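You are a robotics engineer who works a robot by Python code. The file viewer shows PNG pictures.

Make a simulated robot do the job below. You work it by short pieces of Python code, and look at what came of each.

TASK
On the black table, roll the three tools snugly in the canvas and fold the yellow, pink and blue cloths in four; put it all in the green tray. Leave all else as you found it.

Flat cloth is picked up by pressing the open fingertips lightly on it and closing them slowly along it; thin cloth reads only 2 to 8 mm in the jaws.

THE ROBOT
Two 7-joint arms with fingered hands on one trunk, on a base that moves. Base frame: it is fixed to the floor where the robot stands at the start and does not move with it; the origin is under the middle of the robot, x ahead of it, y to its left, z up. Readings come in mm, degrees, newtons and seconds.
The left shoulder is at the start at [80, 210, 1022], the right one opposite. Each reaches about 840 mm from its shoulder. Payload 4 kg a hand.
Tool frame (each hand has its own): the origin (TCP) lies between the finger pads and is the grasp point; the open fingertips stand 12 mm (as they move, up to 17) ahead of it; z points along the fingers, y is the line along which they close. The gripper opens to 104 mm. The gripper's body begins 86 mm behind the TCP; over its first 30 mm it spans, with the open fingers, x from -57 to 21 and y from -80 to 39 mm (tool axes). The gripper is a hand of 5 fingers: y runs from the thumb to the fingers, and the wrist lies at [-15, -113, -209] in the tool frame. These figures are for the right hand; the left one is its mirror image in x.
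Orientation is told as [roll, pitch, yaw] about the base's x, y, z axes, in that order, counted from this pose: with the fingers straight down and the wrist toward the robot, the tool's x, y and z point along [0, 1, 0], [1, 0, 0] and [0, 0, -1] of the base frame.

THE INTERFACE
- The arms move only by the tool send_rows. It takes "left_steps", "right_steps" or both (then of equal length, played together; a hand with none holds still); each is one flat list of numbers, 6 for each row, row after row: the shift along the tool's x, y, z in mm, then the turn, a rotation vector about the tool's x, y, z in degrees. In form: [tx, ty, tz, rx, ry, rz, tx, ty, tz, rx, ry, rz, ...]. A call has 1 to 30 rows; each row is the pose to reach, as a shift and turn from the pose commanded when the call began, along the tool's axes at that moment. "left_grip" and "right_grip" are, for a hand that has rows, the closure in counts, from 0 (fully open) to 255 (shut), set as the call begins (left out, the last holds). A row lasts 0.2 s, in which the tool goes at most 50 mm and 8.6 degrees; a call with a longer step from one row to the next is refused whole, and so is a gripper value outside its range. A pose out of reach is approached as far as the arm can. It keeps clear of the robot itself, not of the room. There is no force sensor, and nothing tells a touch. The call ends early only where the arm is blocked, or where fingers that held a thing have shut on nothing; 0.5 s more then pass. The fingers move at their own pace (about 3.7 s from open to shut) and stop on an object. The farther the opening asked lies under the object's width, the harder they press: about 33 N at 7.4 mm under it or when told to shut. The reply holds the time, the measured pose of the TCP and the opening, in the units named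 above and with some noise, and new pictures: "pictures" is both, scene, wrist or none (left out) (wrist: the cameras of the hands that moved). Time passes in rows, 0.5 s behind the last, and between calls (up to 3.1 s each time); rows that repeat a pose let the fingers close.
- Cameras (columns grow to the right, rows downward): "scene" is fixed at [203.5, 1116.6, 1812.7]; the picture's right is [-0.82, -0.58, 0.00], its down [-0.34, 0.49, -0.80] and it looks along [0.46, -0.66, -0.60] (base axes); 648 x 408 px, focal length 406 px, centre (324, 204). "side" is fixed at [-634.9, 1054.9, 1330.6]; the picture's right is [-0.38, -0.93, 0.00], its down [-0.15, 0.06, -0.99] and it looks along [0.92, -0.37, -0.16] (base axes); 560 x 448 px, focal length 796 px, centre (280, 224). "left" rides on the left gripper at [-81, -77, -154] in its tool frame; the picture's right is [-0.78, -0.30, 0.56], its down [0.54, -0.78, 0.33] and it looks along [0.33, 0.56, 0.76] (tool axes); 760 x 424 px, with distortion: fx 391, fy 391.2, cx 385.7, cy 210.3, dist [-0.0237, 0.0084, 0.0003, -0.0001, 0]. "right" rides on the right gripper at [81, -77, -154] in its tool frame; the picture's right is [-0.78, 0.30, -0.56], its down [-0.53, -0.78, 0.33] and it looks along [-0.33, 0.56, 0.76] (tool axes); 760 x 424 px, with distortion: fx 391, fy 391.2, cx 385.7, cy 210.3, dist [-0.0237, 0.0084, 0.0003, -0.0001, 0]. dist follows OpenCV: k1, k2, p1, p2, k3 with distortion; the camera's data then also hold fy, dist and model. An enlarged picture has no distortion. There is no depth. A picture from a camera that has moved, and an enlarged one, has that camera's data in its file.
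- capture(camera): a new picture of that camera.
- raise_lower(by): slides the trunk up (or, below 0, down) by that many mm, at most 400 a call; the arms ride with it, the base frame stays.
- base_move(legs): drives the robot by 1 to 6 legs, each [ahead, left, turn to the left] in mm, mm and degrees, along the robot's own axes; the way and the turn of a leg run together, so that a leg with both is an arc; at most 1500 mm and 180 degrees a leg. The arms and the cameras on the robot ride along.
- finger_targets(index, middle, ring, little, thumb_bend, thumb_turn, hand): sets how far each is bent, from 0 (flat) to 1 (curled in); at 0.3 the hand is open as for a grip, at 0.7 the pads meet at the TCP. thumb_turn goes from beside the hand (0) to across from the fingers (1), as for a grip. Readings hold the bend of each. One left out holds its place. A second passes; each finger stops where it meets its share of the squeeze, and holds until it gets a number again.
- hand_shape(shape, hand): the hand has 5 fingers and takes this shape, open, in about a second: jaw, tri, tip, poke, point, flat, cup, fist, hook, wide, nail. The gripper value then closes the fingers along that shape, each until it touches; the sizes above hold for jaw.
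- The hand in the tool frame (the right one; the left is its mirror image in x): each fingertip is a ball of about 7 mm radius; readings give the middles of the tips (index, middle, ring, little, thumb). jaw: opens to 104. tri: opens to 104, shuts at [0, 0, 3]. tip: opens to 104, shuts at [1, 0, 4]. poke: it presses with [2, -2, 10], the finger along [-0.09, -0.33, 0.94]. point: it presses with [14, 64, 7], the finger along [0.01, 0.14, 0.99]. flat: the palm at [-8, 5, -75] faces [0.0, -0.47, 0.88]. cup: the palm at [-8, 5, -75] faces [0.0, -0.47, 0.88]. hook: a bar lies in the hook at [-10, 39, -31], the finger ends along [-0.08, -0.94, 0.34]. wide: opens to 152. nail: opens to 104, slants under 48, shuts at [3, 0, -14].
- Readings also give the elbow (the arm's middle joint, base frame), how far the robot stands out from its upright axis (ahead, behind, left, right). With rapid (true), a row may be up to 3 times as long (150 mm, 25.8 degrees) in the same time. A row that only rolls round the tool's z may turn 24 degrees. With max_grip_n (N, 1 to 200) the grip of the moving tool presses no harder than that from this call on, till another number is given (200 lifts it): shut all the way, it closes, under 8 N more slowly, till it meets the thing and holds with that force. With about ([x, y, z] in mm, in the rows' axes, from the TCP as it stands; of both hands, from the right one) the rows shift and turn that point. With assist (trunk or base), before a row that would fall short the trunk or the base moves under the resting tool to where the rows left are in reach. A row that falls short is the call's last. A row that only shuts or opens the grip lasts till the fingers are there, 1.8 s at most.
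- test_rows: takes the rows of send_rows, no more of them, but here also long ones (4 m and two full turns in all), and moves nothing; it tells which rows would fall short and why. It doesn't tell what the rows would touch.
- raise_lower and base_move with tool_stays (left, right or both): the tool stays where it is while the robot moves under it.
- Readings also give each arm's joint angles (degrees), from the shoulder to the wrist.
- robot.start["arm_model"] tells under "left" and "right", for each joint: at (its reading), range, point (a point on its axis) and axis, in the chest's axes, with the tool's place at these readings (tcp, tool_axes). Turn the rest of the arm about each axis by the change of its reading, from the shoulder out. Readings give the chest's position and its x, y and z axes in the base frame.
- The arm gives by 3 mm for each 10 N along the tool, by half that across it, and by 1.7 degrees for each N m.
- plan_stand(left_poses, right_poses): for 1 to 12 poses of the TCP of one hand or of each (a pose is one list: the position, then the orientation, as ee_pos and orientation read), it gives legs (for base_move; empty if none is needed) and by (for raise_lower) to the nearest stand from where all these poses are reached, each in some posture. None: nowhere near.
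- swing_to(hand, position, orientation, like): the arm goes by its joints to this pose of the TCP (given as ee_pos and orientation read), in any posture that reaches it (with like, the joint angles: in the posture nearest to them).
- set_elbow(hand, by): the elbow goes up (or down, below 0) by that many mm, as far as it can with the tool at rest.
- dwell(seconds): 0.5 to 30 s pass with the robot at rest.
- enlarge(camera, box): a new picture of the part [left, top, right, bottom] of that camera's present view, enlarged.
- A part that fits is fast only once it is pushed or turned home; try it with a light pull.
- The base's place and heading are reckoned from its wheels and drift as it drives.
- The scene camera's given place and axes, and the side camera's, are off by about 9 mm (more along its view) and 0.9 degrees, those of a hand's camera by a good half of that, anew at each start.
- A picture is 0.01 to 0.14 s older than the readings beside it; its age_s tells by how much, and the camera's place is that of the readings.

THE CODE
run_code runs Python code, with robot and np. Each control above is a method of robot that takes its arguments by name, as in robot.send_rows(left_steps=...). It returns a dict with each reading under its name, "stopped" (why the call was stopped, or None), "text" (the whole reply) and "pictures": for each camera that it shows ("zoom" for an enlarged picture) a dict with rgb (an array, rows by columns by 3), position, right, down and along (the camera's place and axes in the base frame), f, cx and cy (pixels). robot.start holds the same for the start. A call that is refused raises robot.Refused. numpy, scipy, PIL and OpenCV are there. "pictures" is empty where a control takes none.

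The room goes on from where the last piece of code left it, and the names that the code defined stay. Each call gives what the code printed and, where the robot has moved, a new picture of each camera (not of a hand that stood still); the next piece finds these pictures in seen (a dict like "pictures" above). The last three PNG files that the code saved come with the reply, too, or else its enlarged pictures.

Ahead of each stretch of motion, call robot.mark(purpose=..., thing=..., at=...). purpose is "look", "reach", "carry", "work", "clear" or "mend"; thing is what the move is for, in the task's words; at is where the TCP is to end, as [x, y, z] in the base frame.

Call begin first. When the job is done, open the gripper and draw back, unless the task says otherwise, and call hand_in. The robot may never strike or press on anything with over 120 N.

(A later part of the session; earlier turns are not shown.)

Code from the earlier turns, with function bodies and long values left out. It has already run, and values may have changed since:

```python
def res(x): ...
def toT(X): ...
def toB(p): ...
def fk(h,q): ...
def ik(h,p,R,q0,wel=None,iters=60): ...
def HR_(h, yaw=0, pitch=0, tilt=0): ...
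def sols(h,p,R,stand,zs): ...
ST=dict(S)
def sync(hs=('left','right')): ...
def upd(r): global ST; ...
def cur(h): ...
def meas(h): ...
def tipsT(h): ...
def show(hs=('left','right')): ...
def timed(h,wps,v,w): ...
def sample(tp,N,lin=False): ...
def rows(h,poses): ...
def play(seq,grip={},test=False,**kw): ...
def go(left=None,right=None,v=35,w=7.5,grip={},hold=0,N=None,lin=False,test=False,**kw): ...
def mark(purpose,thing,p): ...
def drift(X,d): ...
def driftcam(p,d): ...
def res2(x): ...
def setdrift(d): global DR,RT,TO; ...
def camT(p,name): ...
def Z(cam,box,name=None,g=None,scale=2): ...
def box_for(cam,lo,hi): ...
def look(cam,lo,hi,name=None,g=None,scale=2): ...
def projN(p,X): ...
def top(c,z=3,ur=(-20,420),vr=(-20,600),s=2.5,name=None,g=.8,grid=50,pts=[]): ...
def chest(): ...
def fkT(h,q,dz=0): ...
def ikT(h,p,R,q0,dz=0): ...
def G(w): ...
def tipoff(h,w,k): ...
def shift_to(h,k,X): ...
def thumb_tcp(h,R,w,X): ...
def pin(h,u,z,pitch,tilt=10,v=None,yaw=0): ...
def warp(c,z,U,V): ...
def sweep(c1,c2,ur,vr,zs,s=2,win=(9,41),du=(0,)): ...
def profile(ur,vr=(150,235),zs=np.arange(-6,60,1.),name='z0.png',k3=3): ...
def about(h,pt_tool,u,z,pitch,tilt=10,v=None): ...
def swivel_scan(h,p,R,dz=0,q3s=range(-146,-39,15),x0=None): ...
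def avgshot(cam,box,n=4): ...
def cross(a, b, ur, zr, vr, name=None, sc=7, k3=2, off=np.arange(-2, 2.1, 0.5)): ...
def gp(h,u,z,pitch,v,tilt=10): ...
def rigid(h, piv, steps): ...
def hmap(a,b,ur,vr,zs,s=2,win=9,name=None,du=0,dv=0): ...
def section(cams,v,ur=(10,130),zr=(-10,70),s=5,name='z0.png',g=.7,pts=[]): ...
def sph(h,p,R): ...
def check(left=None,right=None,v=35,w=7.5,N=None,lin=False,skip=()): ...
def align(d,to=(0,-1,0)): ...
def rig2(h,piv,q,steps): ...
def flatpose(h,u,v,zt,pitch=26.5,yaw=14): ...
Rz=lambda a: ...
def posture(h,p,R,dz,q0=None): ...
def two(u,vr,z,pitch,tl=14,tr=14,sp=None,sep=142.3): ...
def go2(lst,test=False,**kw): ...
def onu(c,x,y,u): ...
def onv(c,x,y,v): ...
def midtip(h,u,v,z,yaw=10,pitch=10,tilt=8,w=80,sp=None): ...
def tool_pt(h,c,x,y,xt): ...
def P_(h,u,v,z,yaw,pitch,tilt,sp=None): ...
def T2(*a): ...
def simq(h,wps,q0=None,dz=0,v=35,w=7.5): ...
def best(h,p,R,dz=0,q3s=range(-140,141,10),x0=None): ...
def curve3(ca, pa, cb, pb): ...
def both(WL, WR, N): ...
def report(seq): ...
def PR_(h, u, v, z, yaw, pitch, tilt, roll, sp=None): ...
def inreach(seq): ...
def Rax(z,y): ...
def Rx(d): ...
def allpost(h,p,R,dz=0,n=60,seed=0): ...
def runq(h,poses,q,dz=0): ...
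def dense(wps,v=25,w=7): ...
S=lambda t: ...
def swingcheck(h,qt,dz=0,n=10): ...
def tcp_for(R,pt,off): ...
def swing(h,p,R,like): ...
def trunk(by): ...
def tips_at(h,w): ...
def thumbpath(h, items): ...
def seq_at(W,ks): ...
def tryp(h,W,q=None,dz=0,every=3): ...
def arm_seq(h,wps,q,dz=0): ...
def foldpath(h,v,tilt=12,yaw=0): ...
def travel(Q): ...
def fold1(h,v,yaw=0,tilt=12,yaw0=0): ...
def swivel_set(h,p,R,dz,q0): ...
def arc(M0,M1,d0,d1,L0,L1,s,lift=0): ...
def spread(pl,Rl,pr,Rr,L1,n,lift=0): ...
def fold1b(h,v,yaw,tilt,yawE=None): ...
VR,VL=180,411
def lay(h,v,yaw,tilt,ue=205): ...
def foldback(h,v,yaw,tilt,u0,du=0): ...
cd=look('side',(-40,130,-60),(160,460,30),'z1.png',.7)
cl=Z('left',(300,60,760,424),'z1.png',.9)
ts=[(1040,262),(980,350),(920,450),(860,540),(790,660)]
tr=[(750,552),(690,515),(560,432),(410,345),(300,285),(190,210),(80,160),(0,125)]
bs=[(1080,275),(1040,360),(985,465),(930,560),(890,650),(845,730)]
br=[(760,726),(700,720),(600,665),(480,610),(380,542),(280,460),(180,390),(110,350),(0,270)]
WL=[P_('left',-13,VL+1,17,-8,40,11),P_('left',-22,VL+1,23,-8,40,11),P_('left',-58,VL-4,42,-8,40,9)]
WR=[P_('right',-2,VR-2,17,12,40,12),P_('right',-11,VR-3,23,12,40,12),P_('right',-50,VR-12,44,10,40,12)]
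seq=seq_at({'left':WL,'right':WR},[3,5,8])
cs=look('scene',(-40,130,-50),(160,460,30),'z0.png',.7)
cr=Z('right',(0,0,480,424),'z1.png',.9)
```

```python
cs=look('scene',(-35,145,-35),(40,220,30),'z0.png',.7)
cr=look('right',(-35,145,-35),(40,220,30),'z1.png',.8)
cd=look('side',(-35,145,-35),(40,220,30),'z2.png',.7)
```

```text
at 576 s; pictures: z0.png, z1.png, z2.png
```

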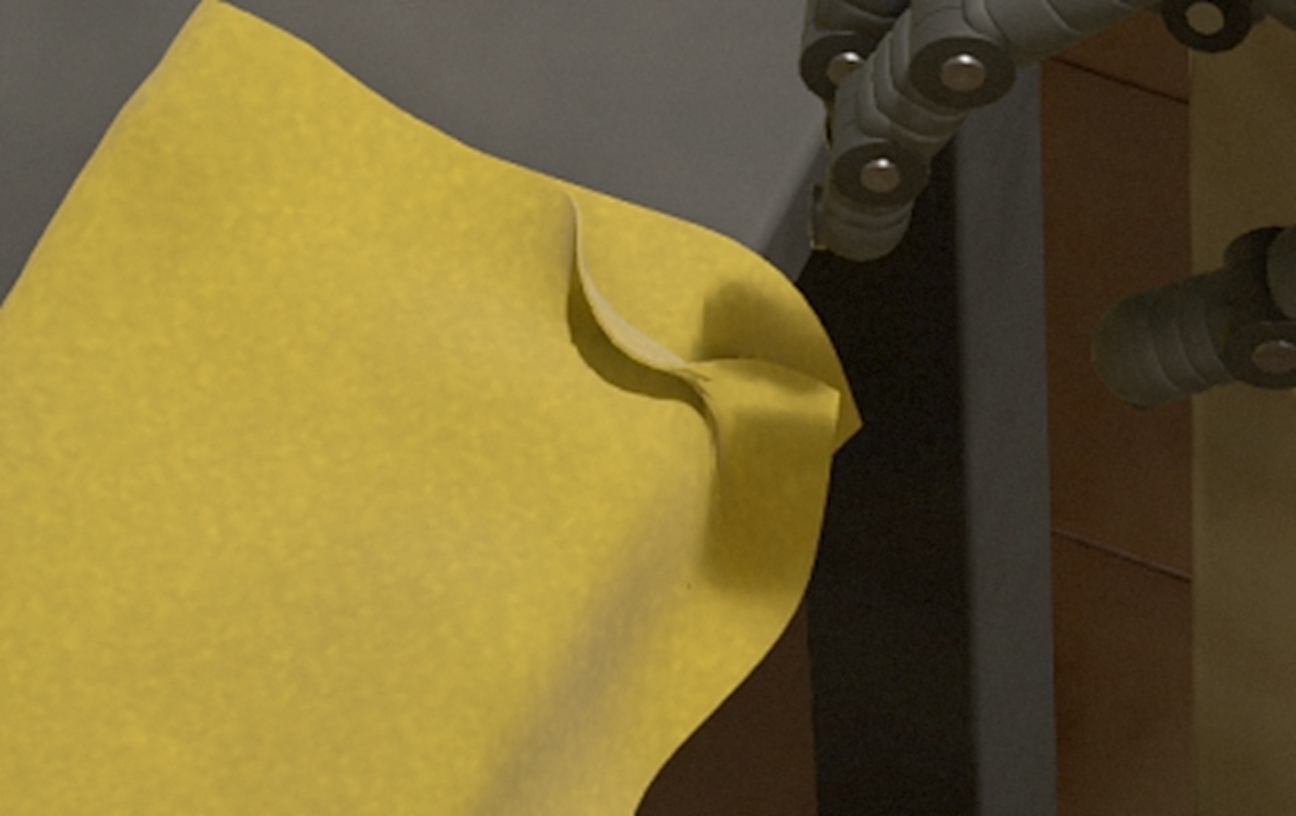

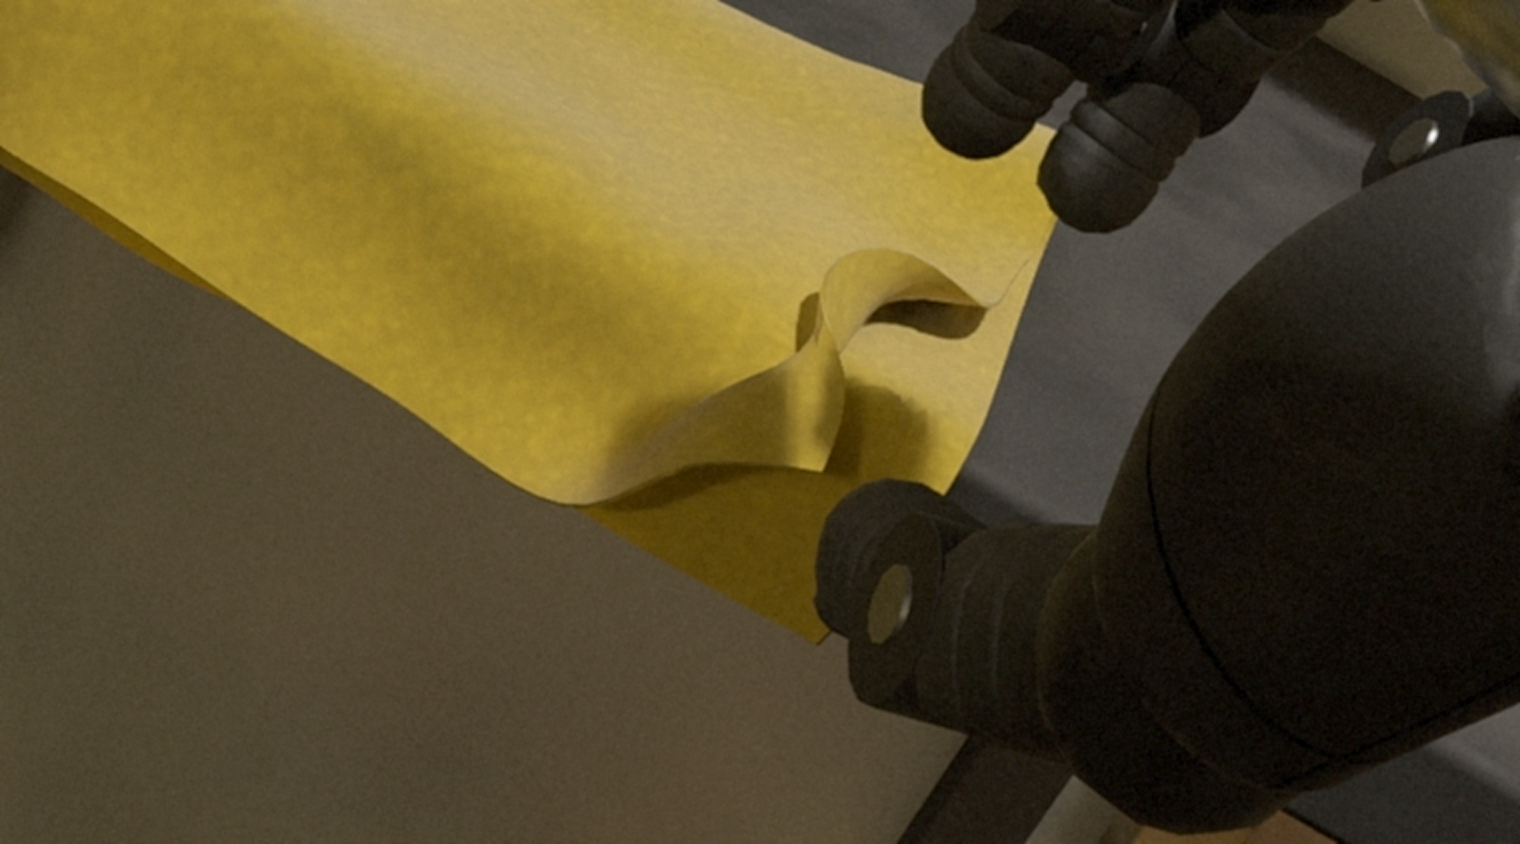

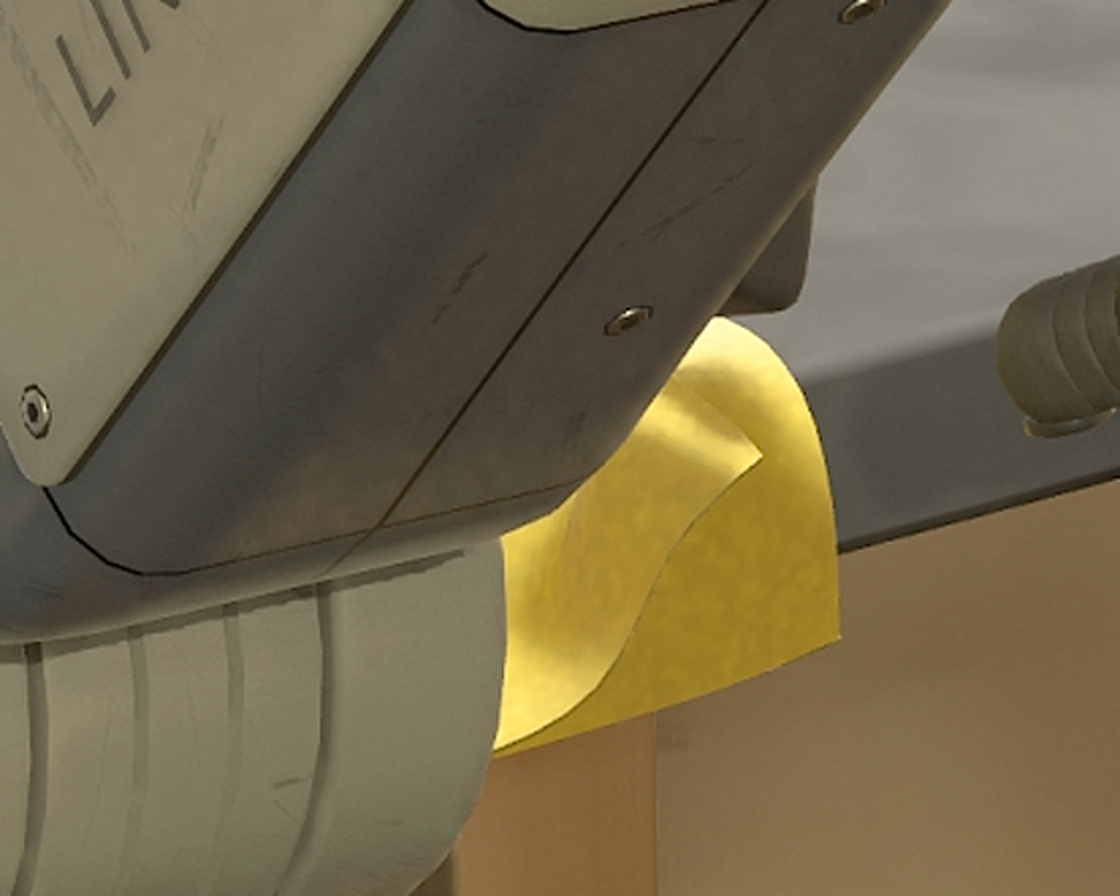

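```python
print('bottom',T2((cs,862,425),(cr,820,645),(cd,840,637)))
print('top',T2((cs,840,393),(cr,822,470),(cd,763,456)))
print('kink',T2((cs,695,370),(cr,820,335)))
for x in curve3(cs,[(830,480),(805,600),(740,690),(640,810)],cr,[(822,470),(700,465),(580,505),(520,485),(400,405),(240,305),(0,150)]): print('hem',x)
for x in curve3(cs,[(575,200),(580,260),(610,325),(660,360)],cr,[(1030,260),(990,305),(930,265),(880,248),(835,265),(820,310)]): print('side top',x)
for x in curve3(cs,[(620,205),(720,235),(790,280),(835,350)],cr,[(1057,220),(1000,380),(975,445),(945,495),(820,645)]): print('side bot',x)
```

```text
bottom (array([-21.6, 161.8, -23.4]), [0.3, 0.5, 0.7])
top (array([-24. , 173.6,   1.4]), [0.4, 0.6, 0.8])
kink (array([ -4.1, 182.8,   8.1]), [0.6, 0.6])
hem [-27.1, 185.1, -2.9, 0.0]
hem [-28.2, 197.3, -15.8, 0.1]
hem [-23.3, 210.4, -23.3, 0.0]
hem [-16.9, 231.9, -26.7, 0.1]
side top [25.2, 163.6, 11.4, 0.0]
side top [18.4, 175.4, 14.9, 0.0]
side top [9.1, 184.1, 15.1, 0.0]
side top [-0.0, 186.0, 13.8, 0.0]
side bot [21.9, 155.7, 1.8, 0.0]
side bot [4.3, 156.5, 4.3, 0.0]
side bot [-7.6, 157.1, -0.1, 0.0]
side bot [-16.1, 159.6, -10.0, 0.0]
at 576 s; pictures: none, as the robot has not moved
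```

```python
qL=np.array(ST['left_joint angles'],float);qR=np.array(ST['right_joint angles'],float)
# dz is now relative to the present trunk height (+180)
RS=HR_('left',-8,45,-18);w=56;tb=tips_at('left',w)[2]
path=[tcp_for(RS,x,tb) for x in [(-55,176,-37),(-12,176,-37),(-22,176,-7)]]
print(np.round(path),[np.round(path[1]+RS@t) for t in tips_at('left',w)])
for dz in (-40,-60,-80):
    print(dz,swivel_set('left',path[1],RS,dz,None))
    mid=P_('left',-55,290,42-dz*0.3,-8,42,-4)
    top_=(path[0]-[0,0,dz],RS)
    m,q1,Q=arm_seq('left',[cur('left'),top_],qL);print('  move',m,q1,fkT('left',q1)[2][3].round())
    m,q2,Q=arm_seq('left',[(p,RS) for p in path],q1,dz);print('  sand',m,q2)
    m,q3,Q=arm_seq('left',[(path[2],RS),P_('left',-15,215,80,-6,35,5),P_('left',-35,255,205+dz,-10,18,30)],q2,dz);print('  lift',m,q3,fkT('left',q3,dz)[2][3].round())
```

```text
[[-32. 178. -10.]
 [ 11. 178. -10.]
 [  1. 178.  20.]] [array([ 41., 175.,  11.]), array([ 35., 192.,  14.]), array([-12., 176., -37.])]
-40 [(37, 119, [60, -28, -94, 46, 54, 77, -67]), (24, 98, [65, -42, -64, 46, 16, 69, -55])]
  move (14, np.float64(0.0), 5, 8) [ 65. -51. -44.  48.  -7.  72. -44.] [-381.  198.  345.]
  sand (11, np.float64(0.0), 90, 8) [ 67. -54. -46.  56.  -8.  65. -47.]
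  lift (6, np.float64(0.0), 0, 14) [ 19. -55. -26. 132.  17. -25. -12.] [-512.  335.  325.]
-60 [(38, 111, [55, -28, -92, 53, 56, 76, -72]), (22, 84, [61, -43, -64, 53, 19, 66, -58])]
  move (11, np.float64(0.0), 1, 7) [ 63. -54. -42.  54.  -8.  69. -45.] [-392.  193.  358.]
  sand (8, np.float64(0.0), 81, 8) [ 65. -58. -45.  61.  -9.  63. -47.]
  lift (3, np.float64(0.0), 0, 14) [ 19. -56. -26. 132.  18. -25. -12.] [-515.  334.  309.]
-80 [(37, 104, [51, -28, -90, 58, 57, 75, -76]), (32, 142, [53, -21, -105, 59, -108, -82, 101])]
  move (8, np.float64(0.0), 0, 7) [ 62. -58. -42.  60.  -9.  67. -45.] [-401.  186.  376.]
  sand (4, np.float64(0.0), 73, 7) [ 64. -61. -44.  66. -10.  61. -48.]
  lift (2, np.float64(0.0), 0, 13) [ 23. -57. -27. 132.  23. -26. -20.] [-511.  316.  294.]
at 576 s; pictures: none, as the robot has not moved
```

```python
print(swivel_set('left',path[1],RS,0,None))
for y,t in ((-10,40),(-20,40),(-30,40),(-25,30)):
    WR=[P_('right',-45,110,100,5+y/4,34,18),P_('right',-25,10,175,y,22,t)]
    m,q1,Q=arm_seq('right',[cur('right')]+WR,qR);m2,q2,Q=arm_seq('right',[WR[-1],P_('right',-40,143,155,y,15,44)],q1);print((y,t),m,q1,m2,q2)
WR=[P_('right',-45,110,100,0,34,18),P_('right',-25,10,175,-25,22,35)]
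WL=[P_('left',-62,340,32,-8,42,2),(path[0]+[-8,0,6],RS)]
seq=seq_at({'left':WL,'right':WR},[5,12]);report(seq)
s2={'left':seq['left']+[(path[0],RS),((path[0]+path[1])/2,RS),(path[1],RS),(path[2],RS)],'right':seq['right']+[seq['right'][-1]]*4}
print(inreach(s2))
```

```text
[(28, 145, [74, -28, -101, 31, 48, 80, -58]), (27, 139, [76, -39, -64, 31, 7, 75, -48])]
(-10, 40) (2, np.float64(0.0), 168, 20) [-47. -64.  27. 118.  10.  10.  56.] (4, np.float64(0.0), 249, 5) [-28. -47.   1. 120.   1.  -6.  47.]
(-20, 40) (6, np.float64(0.0), 164, 5) [-31. -60.  19. 121.  24.   6.  34.] (8, np.float64(0.0), 158, 5) [ -3. -51. -13. 119.  13.  -3.  23.]
(-30, 40) (9, np.float64(0.0), 159, 5) [-11. -56.   8. 123.  22.   3.  25.] (8, np.float64(0.0), 84, 5) [ 14. -57. -23. 118.  13.   3.  14.]
(-25, 30) (10, np.float64(0.0), 153, 5) [ -3. -55.   5. 127.  16.  -7.  18.] (11, np.float64(0.0), 119, 4) [  6. -54. -18. 119.  14.  -1.  17.]
rows 12 span 240 246 {'hands': (88, 1, (0, 0))}
True
at 576 s; pictures: scene, side
```

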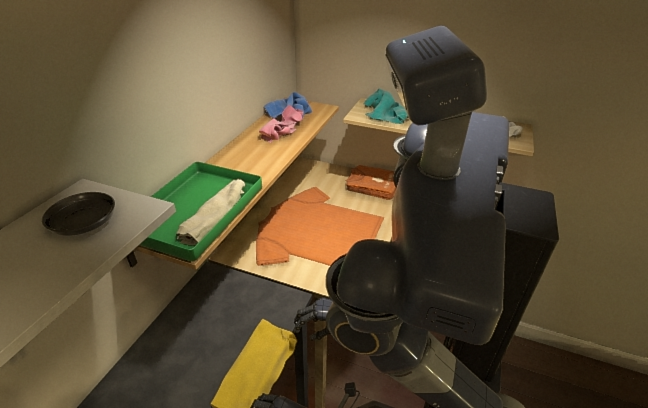

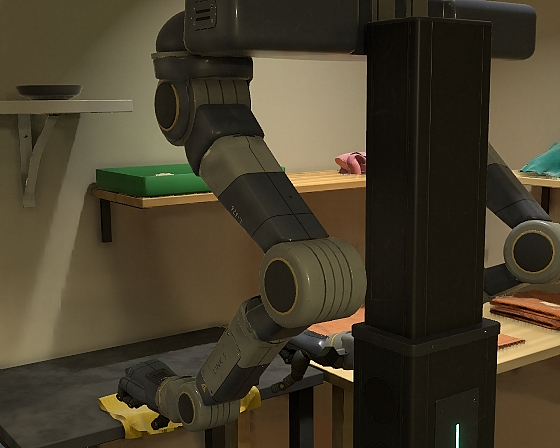

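```python
RS=HR_('left',-8,47,-18);w=66;tb=tips_at('left',w)[2]
pre=tcp_for(RS,(-62,176,-33),tb);print(pre,[np.round(pre+RS@t) for t in tips_at('left',w)])
WR=[P_('right',-30,110,100,2,34,18),P_('right',25,20,170,-15,24,32)]
WL=[P_('left',-62,340,34,-8,43,2),(pre,RS)]
seq=seq_at({'left':WL,'right':WR},[5,12]);report(seq)
pe=tcp_for(RS,(-13,176,-36),tb)
s2={'left':seq['left']+[((pre+pe)/2,RS),(pe,RS)],'right':seq['right']+[seq['right'][-1]]*2}
assert inreach(s2)
mark('reach','yellow cloth',pe)
play(seq,grip={'left':G(w),'right':G(40)})
show(['left','right']);print(tipsT('left')[[0,1,4]])
cs=look('scene',(-70,130,-45),(40,220,40),'z0.png',.7)
cl=Z('left',(260,140,620,424),'z1.png',.8)
cd=look('side',(-70,130,-45),(40,220,40),'z2.png',.7)
```

```text
[-36.2 178.7  -1.1] [array([ -3., 176.,  24.]), array([-10., 192.,  27.]), array([-62., 176., -33.])]
rows 12 span 239 242 {'hands': (91, 1, (0, 0))}
left t 580.7 pos [-35.7 178.1  -1.4] err [ 0.5 -0.6 -0.3] rot err [ 0.1 -0.1  0.1] open 64.6 elbow [-349.  298.  257.] q [ 62. -28. -97.  32.  51.  87. -57.]
right t 580.7 pos [ 25.6  18.3 170.2] err [ 0.6 -1.7  0.2] rot err [0.1 0.2 0.1] open 41.2 elbow [-462. -121.  328.] q [-31. -46.  23. 120.  20.  -9.  28.]
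[[ -2.7 175.5  23.7]
 [ -9.3 191.4  27.2]
 [-61.1 175.5 -33.1]]
at 581 s; pictures: scene, right, left, side, z0.png, z1.png, z2.png
```

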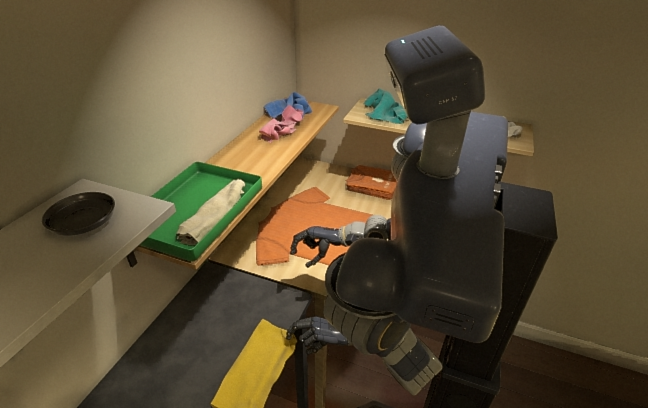

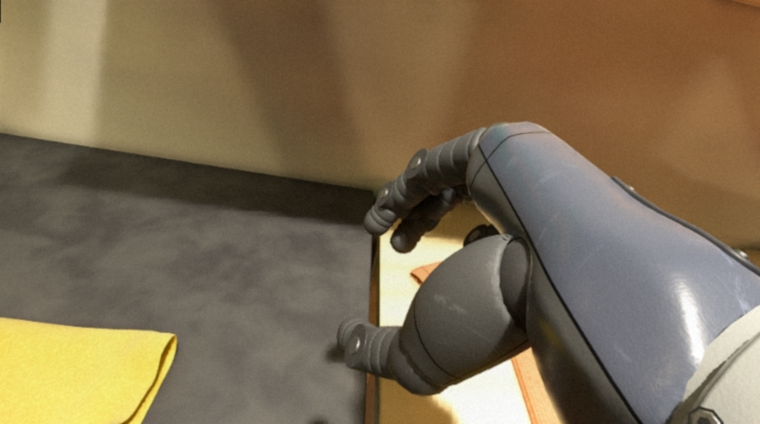

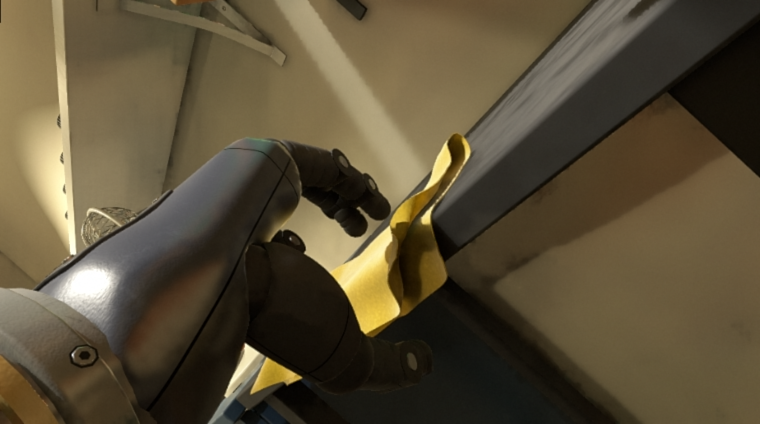

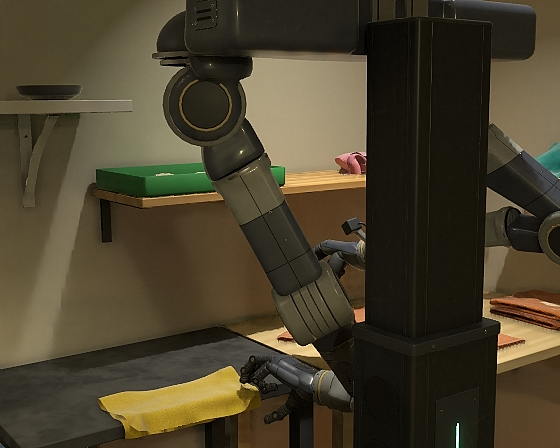

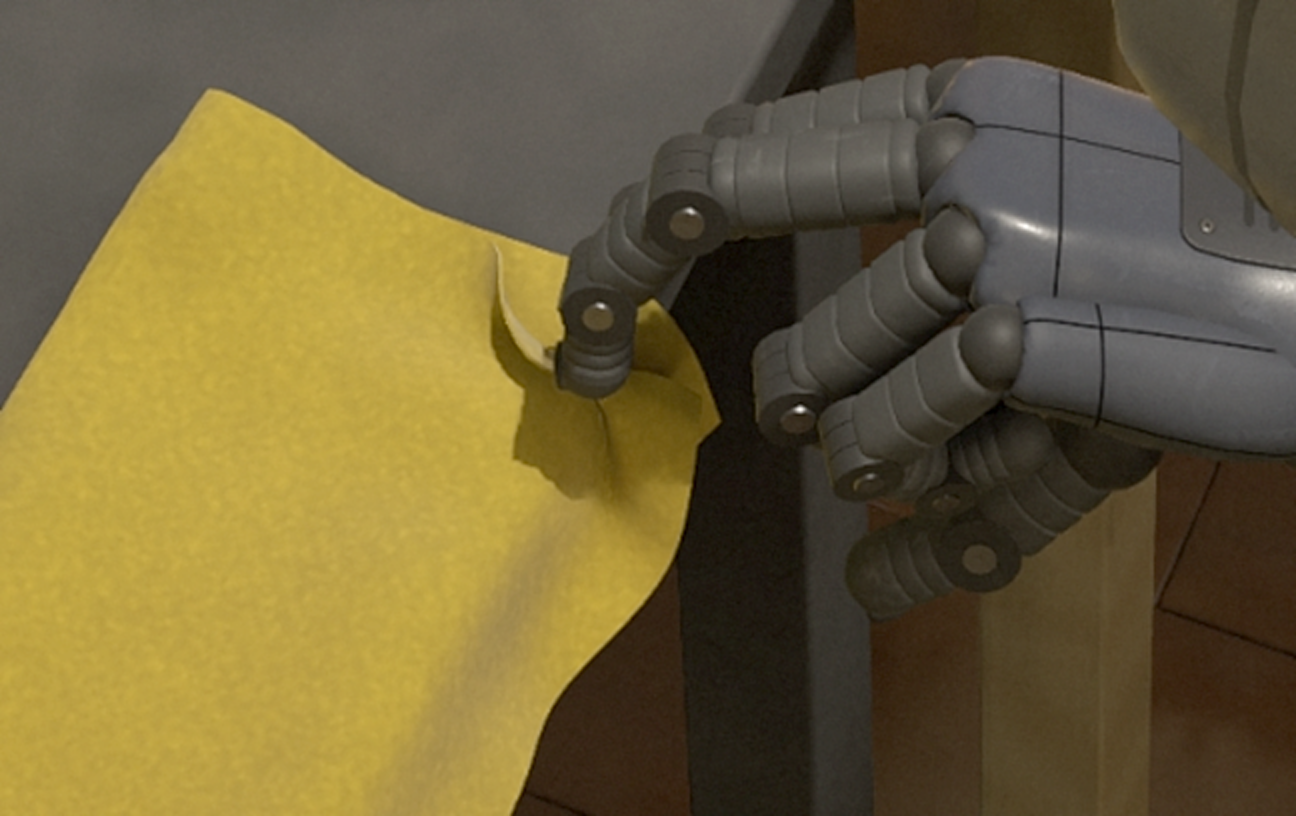

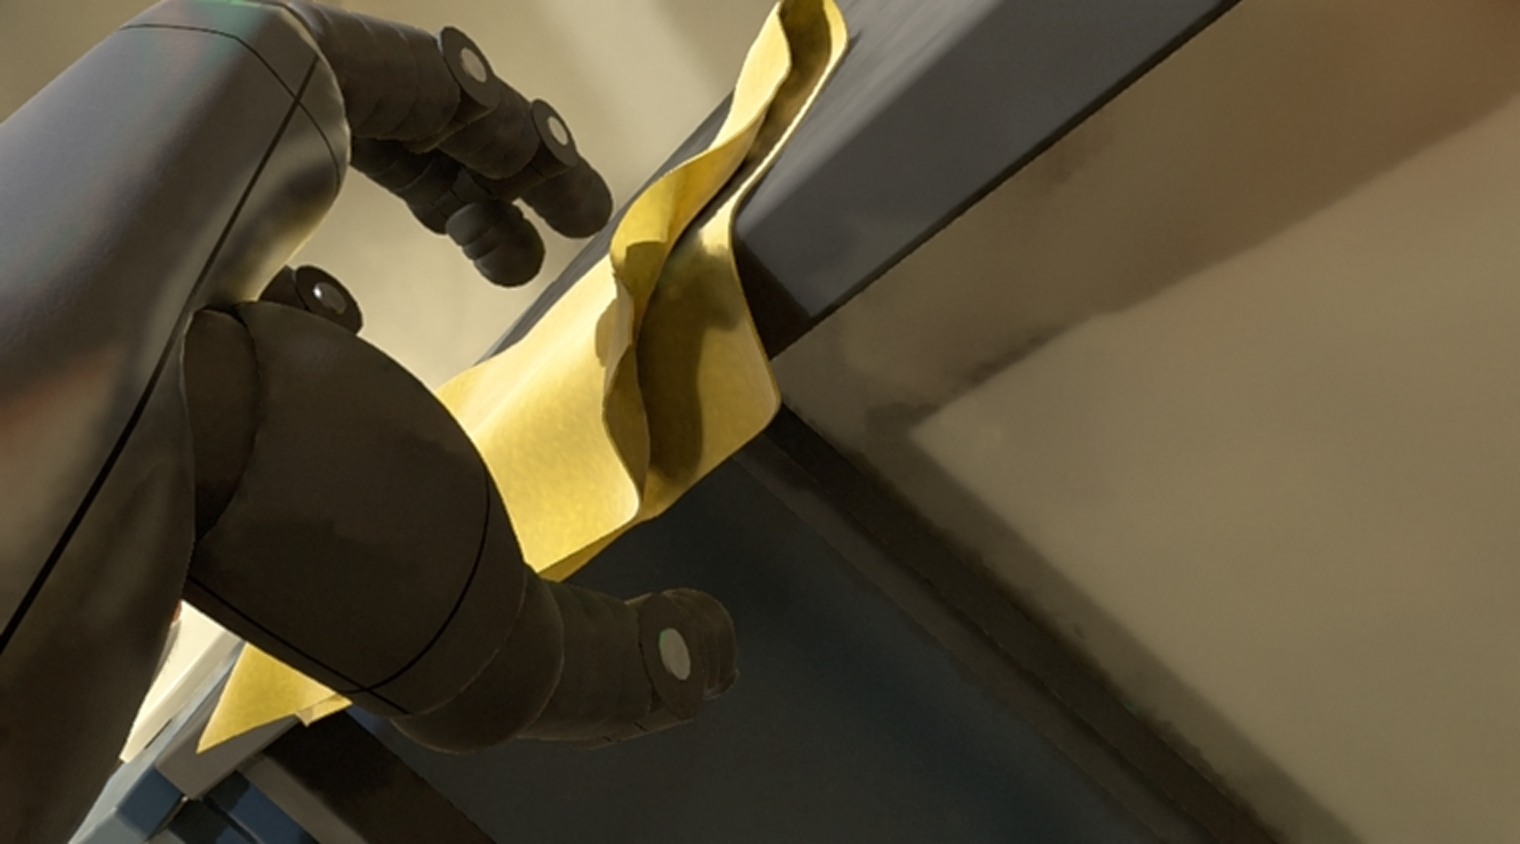

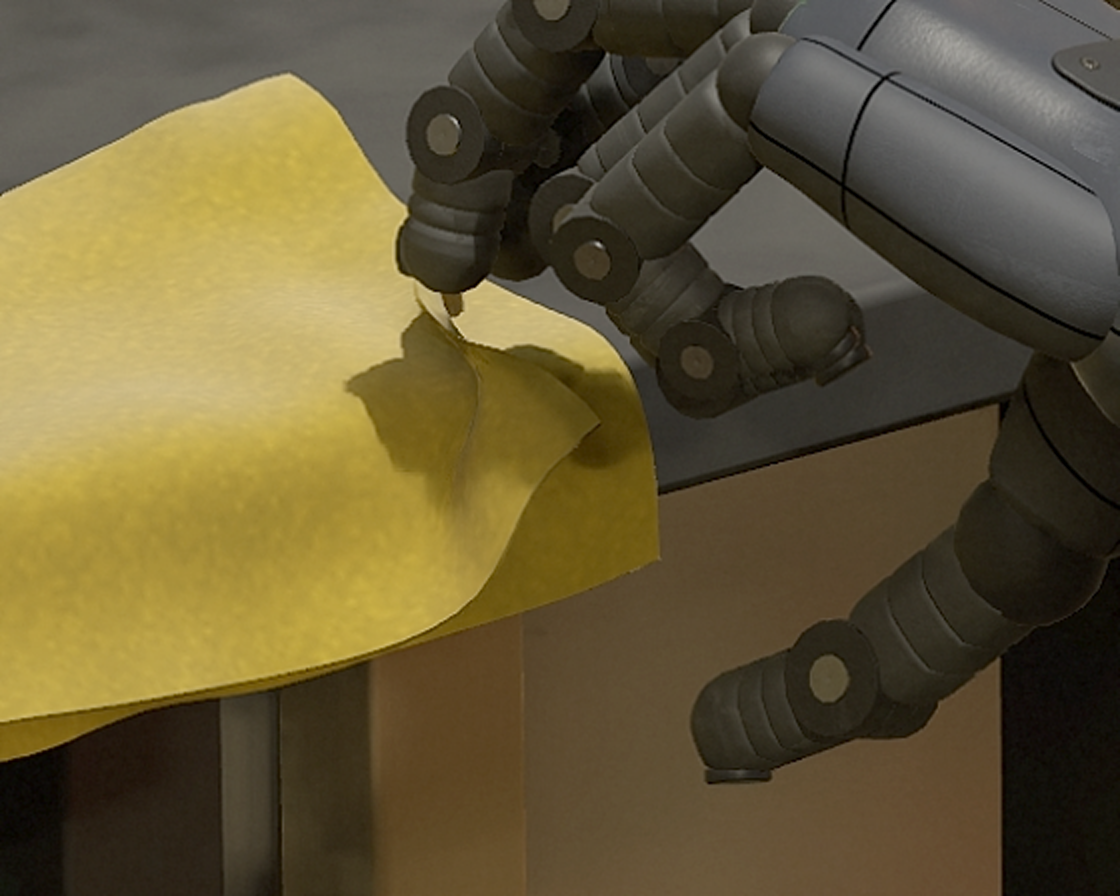

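```python
go(left=[(tcp_for(RS,(-45,176,-37),tb),RS),(tcp_for(RS,(-13,176,-37),tb),RS)],v=14)
W=thumbpath('left',[((-14,176,-22),RS,53),((-18,176,-11),RS,41),((-22,176,-5),RS,30)])
seq=seq_at({'left':W},[2,4,7])
play(seq,grip={'left':G(30)})
show(['left']);print(tipsT('left')[[0,1,4]])
cs=look('scene',(-60,130,-35),(40,220,40),'z0.png',.7)
cl=Z('left',(260,140,560,380),'z1.png',.8)
cd=look('side',(-60,130,-35),(40,220,40),'z2.png',.7)
```

```text
left t 584.4 pos [ -8.8 177.   13.9] err [-0.4  0.1  0.1] rot err [ 0.1 -0.1  0.1] open 29.8 elbow [-345.  300.  255.] q [ 63. -28. -98.  38.  53.  84. -61.]
[[ 12.2 173.7  26.2]
 [  6.1 187.2  28.9]
 [-23.4 176.1  -4.7]]
at 584 s; pictures: scene, left, side, z0.png, z1.png, z2.png
```

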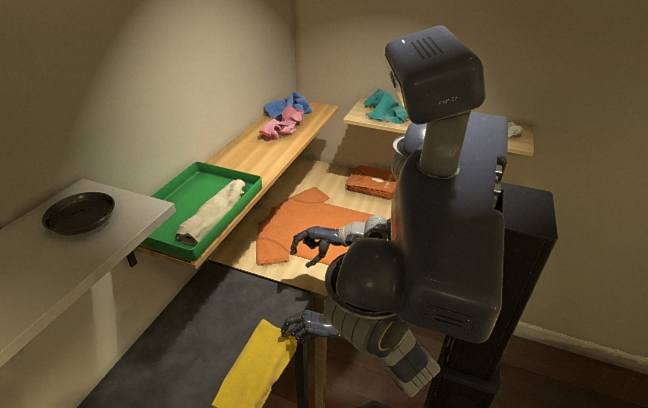

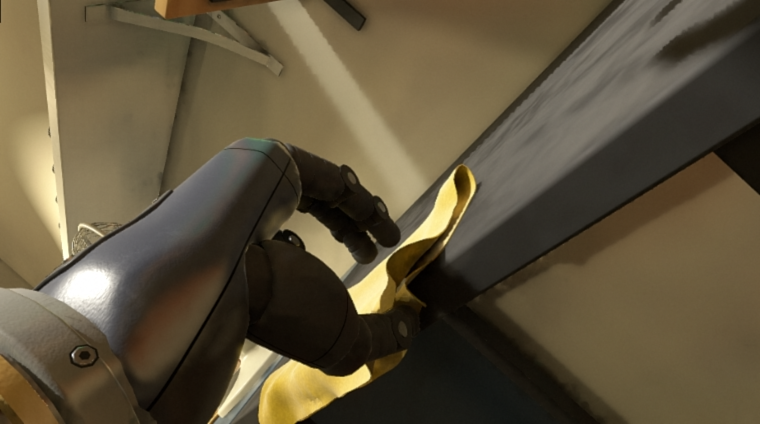

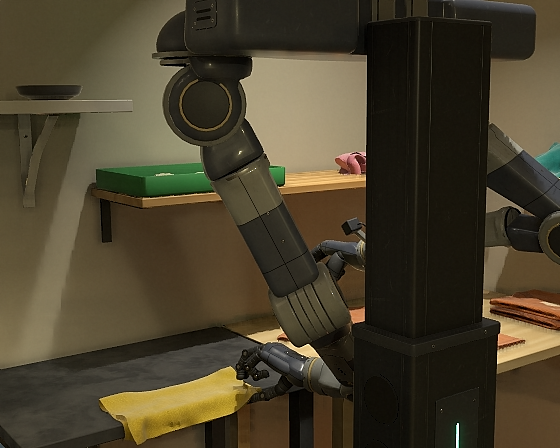

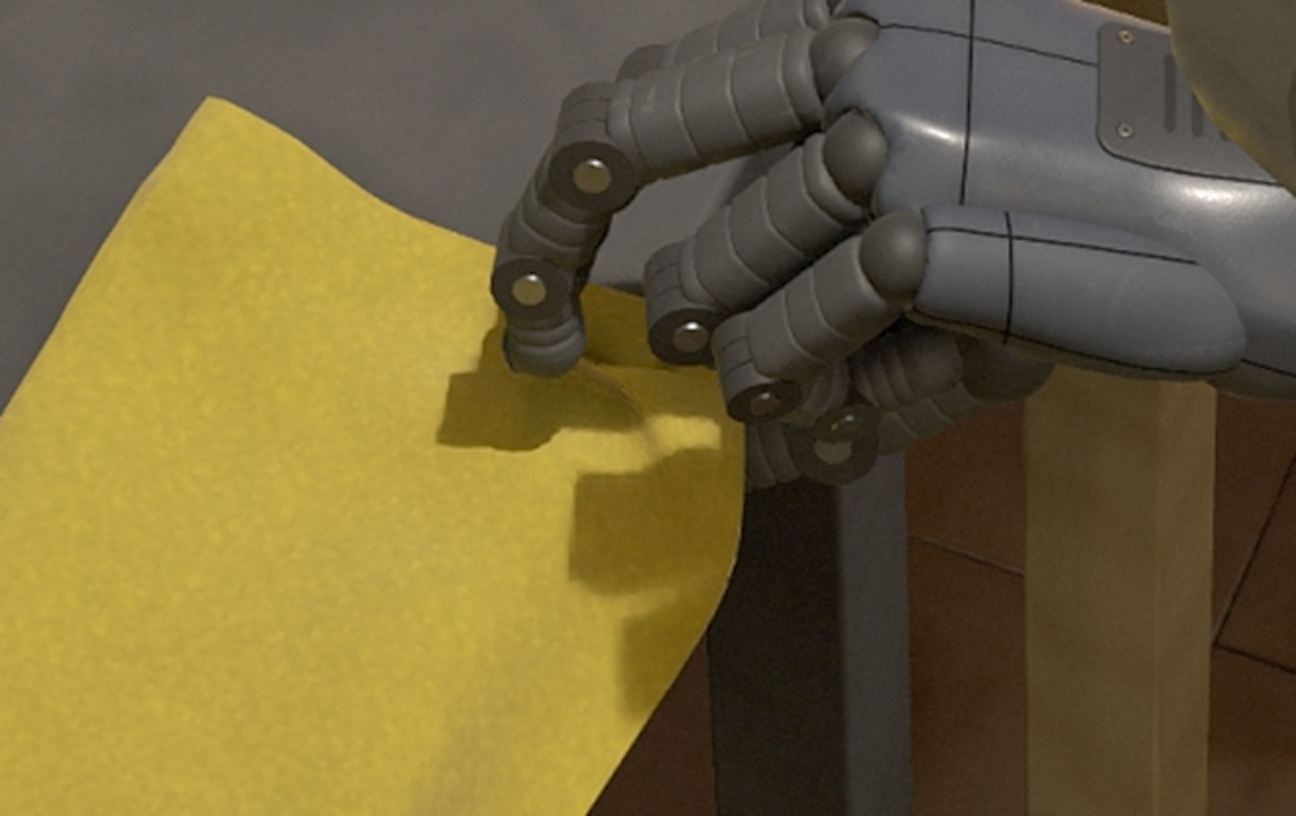

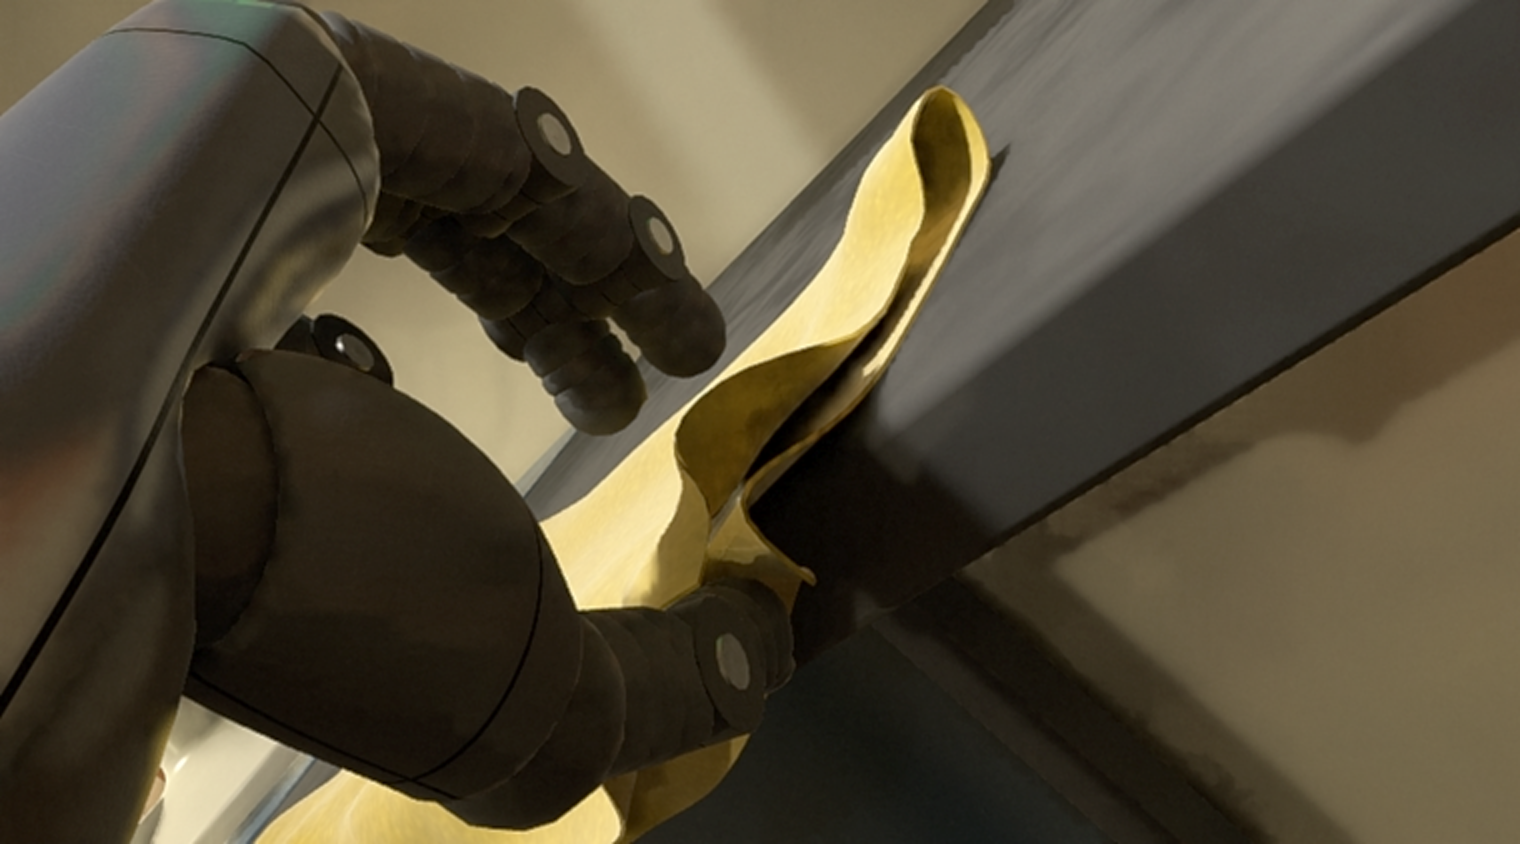

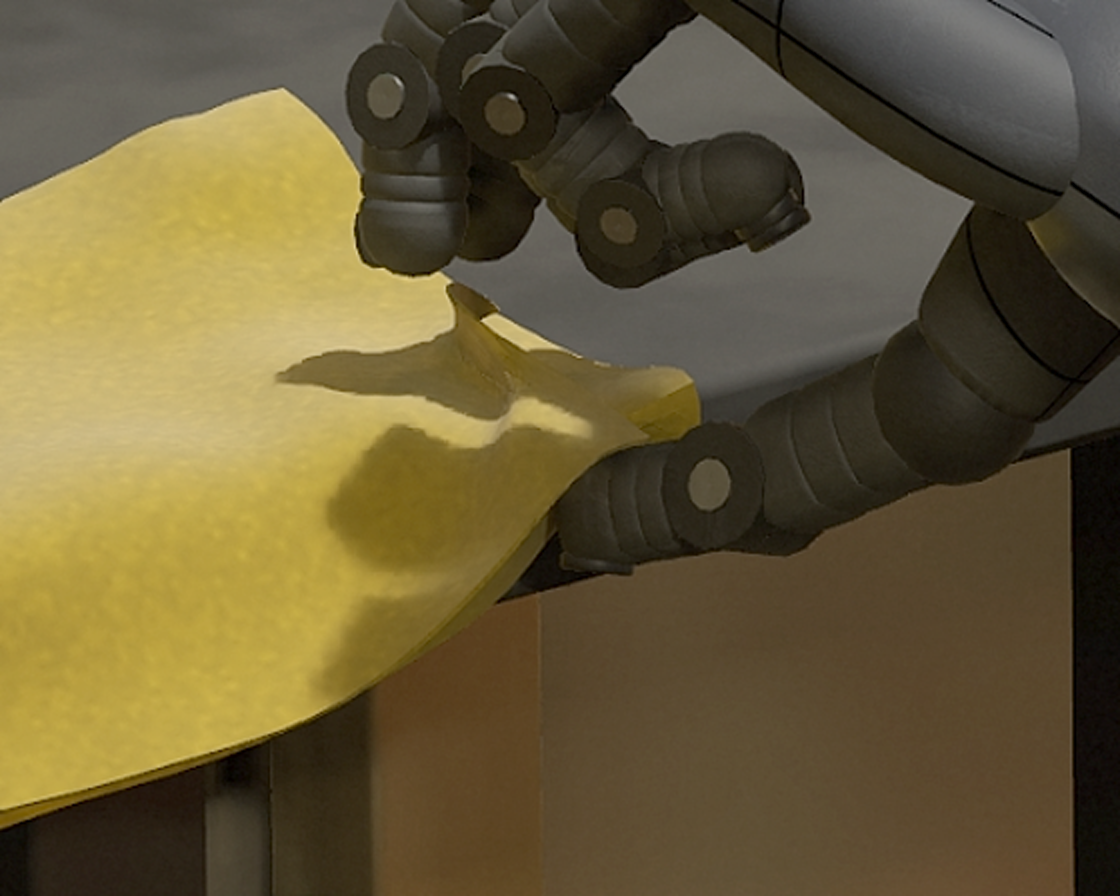

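```python
print('bottom corner', T2((cl,815,582),(cd,700,425)), onv(cl,815/2,582/2,160))
print('bend',T2((cl,745,495),(cd,690,375)))
print('top corner',T2((cd,648,437),(cs,745,400)),T2((cd,648,437),(cl,660,608)))
cs0=look('scene',(-40,130,-50),(160,460,30),None)
top(cs0,4,(-60,180),(120,480),3,'z2.png',grid=20)
cd0=look('side',(-40,130,-60),(160,460,30),'z1.png',.7)
cl=Z('left',(350,240,470,380),'z0.png',.6)
```

```text
bottom corner (array([-19.6, 157.5,  -1.6]), [3.5, 3.5]) [-18.9 160.   -5.6]
bend (array([-17.3, 158.3,   8.6]), [0.0, 0.0])
top corner (array([-25.3, 170.8,   5. ]), [0.2, 0.2]) (array([-28.7, 172.8,   6.8]), [0.1, 0.1])
at 584 s; pictures: z2.png, z1.png, z0.png
```

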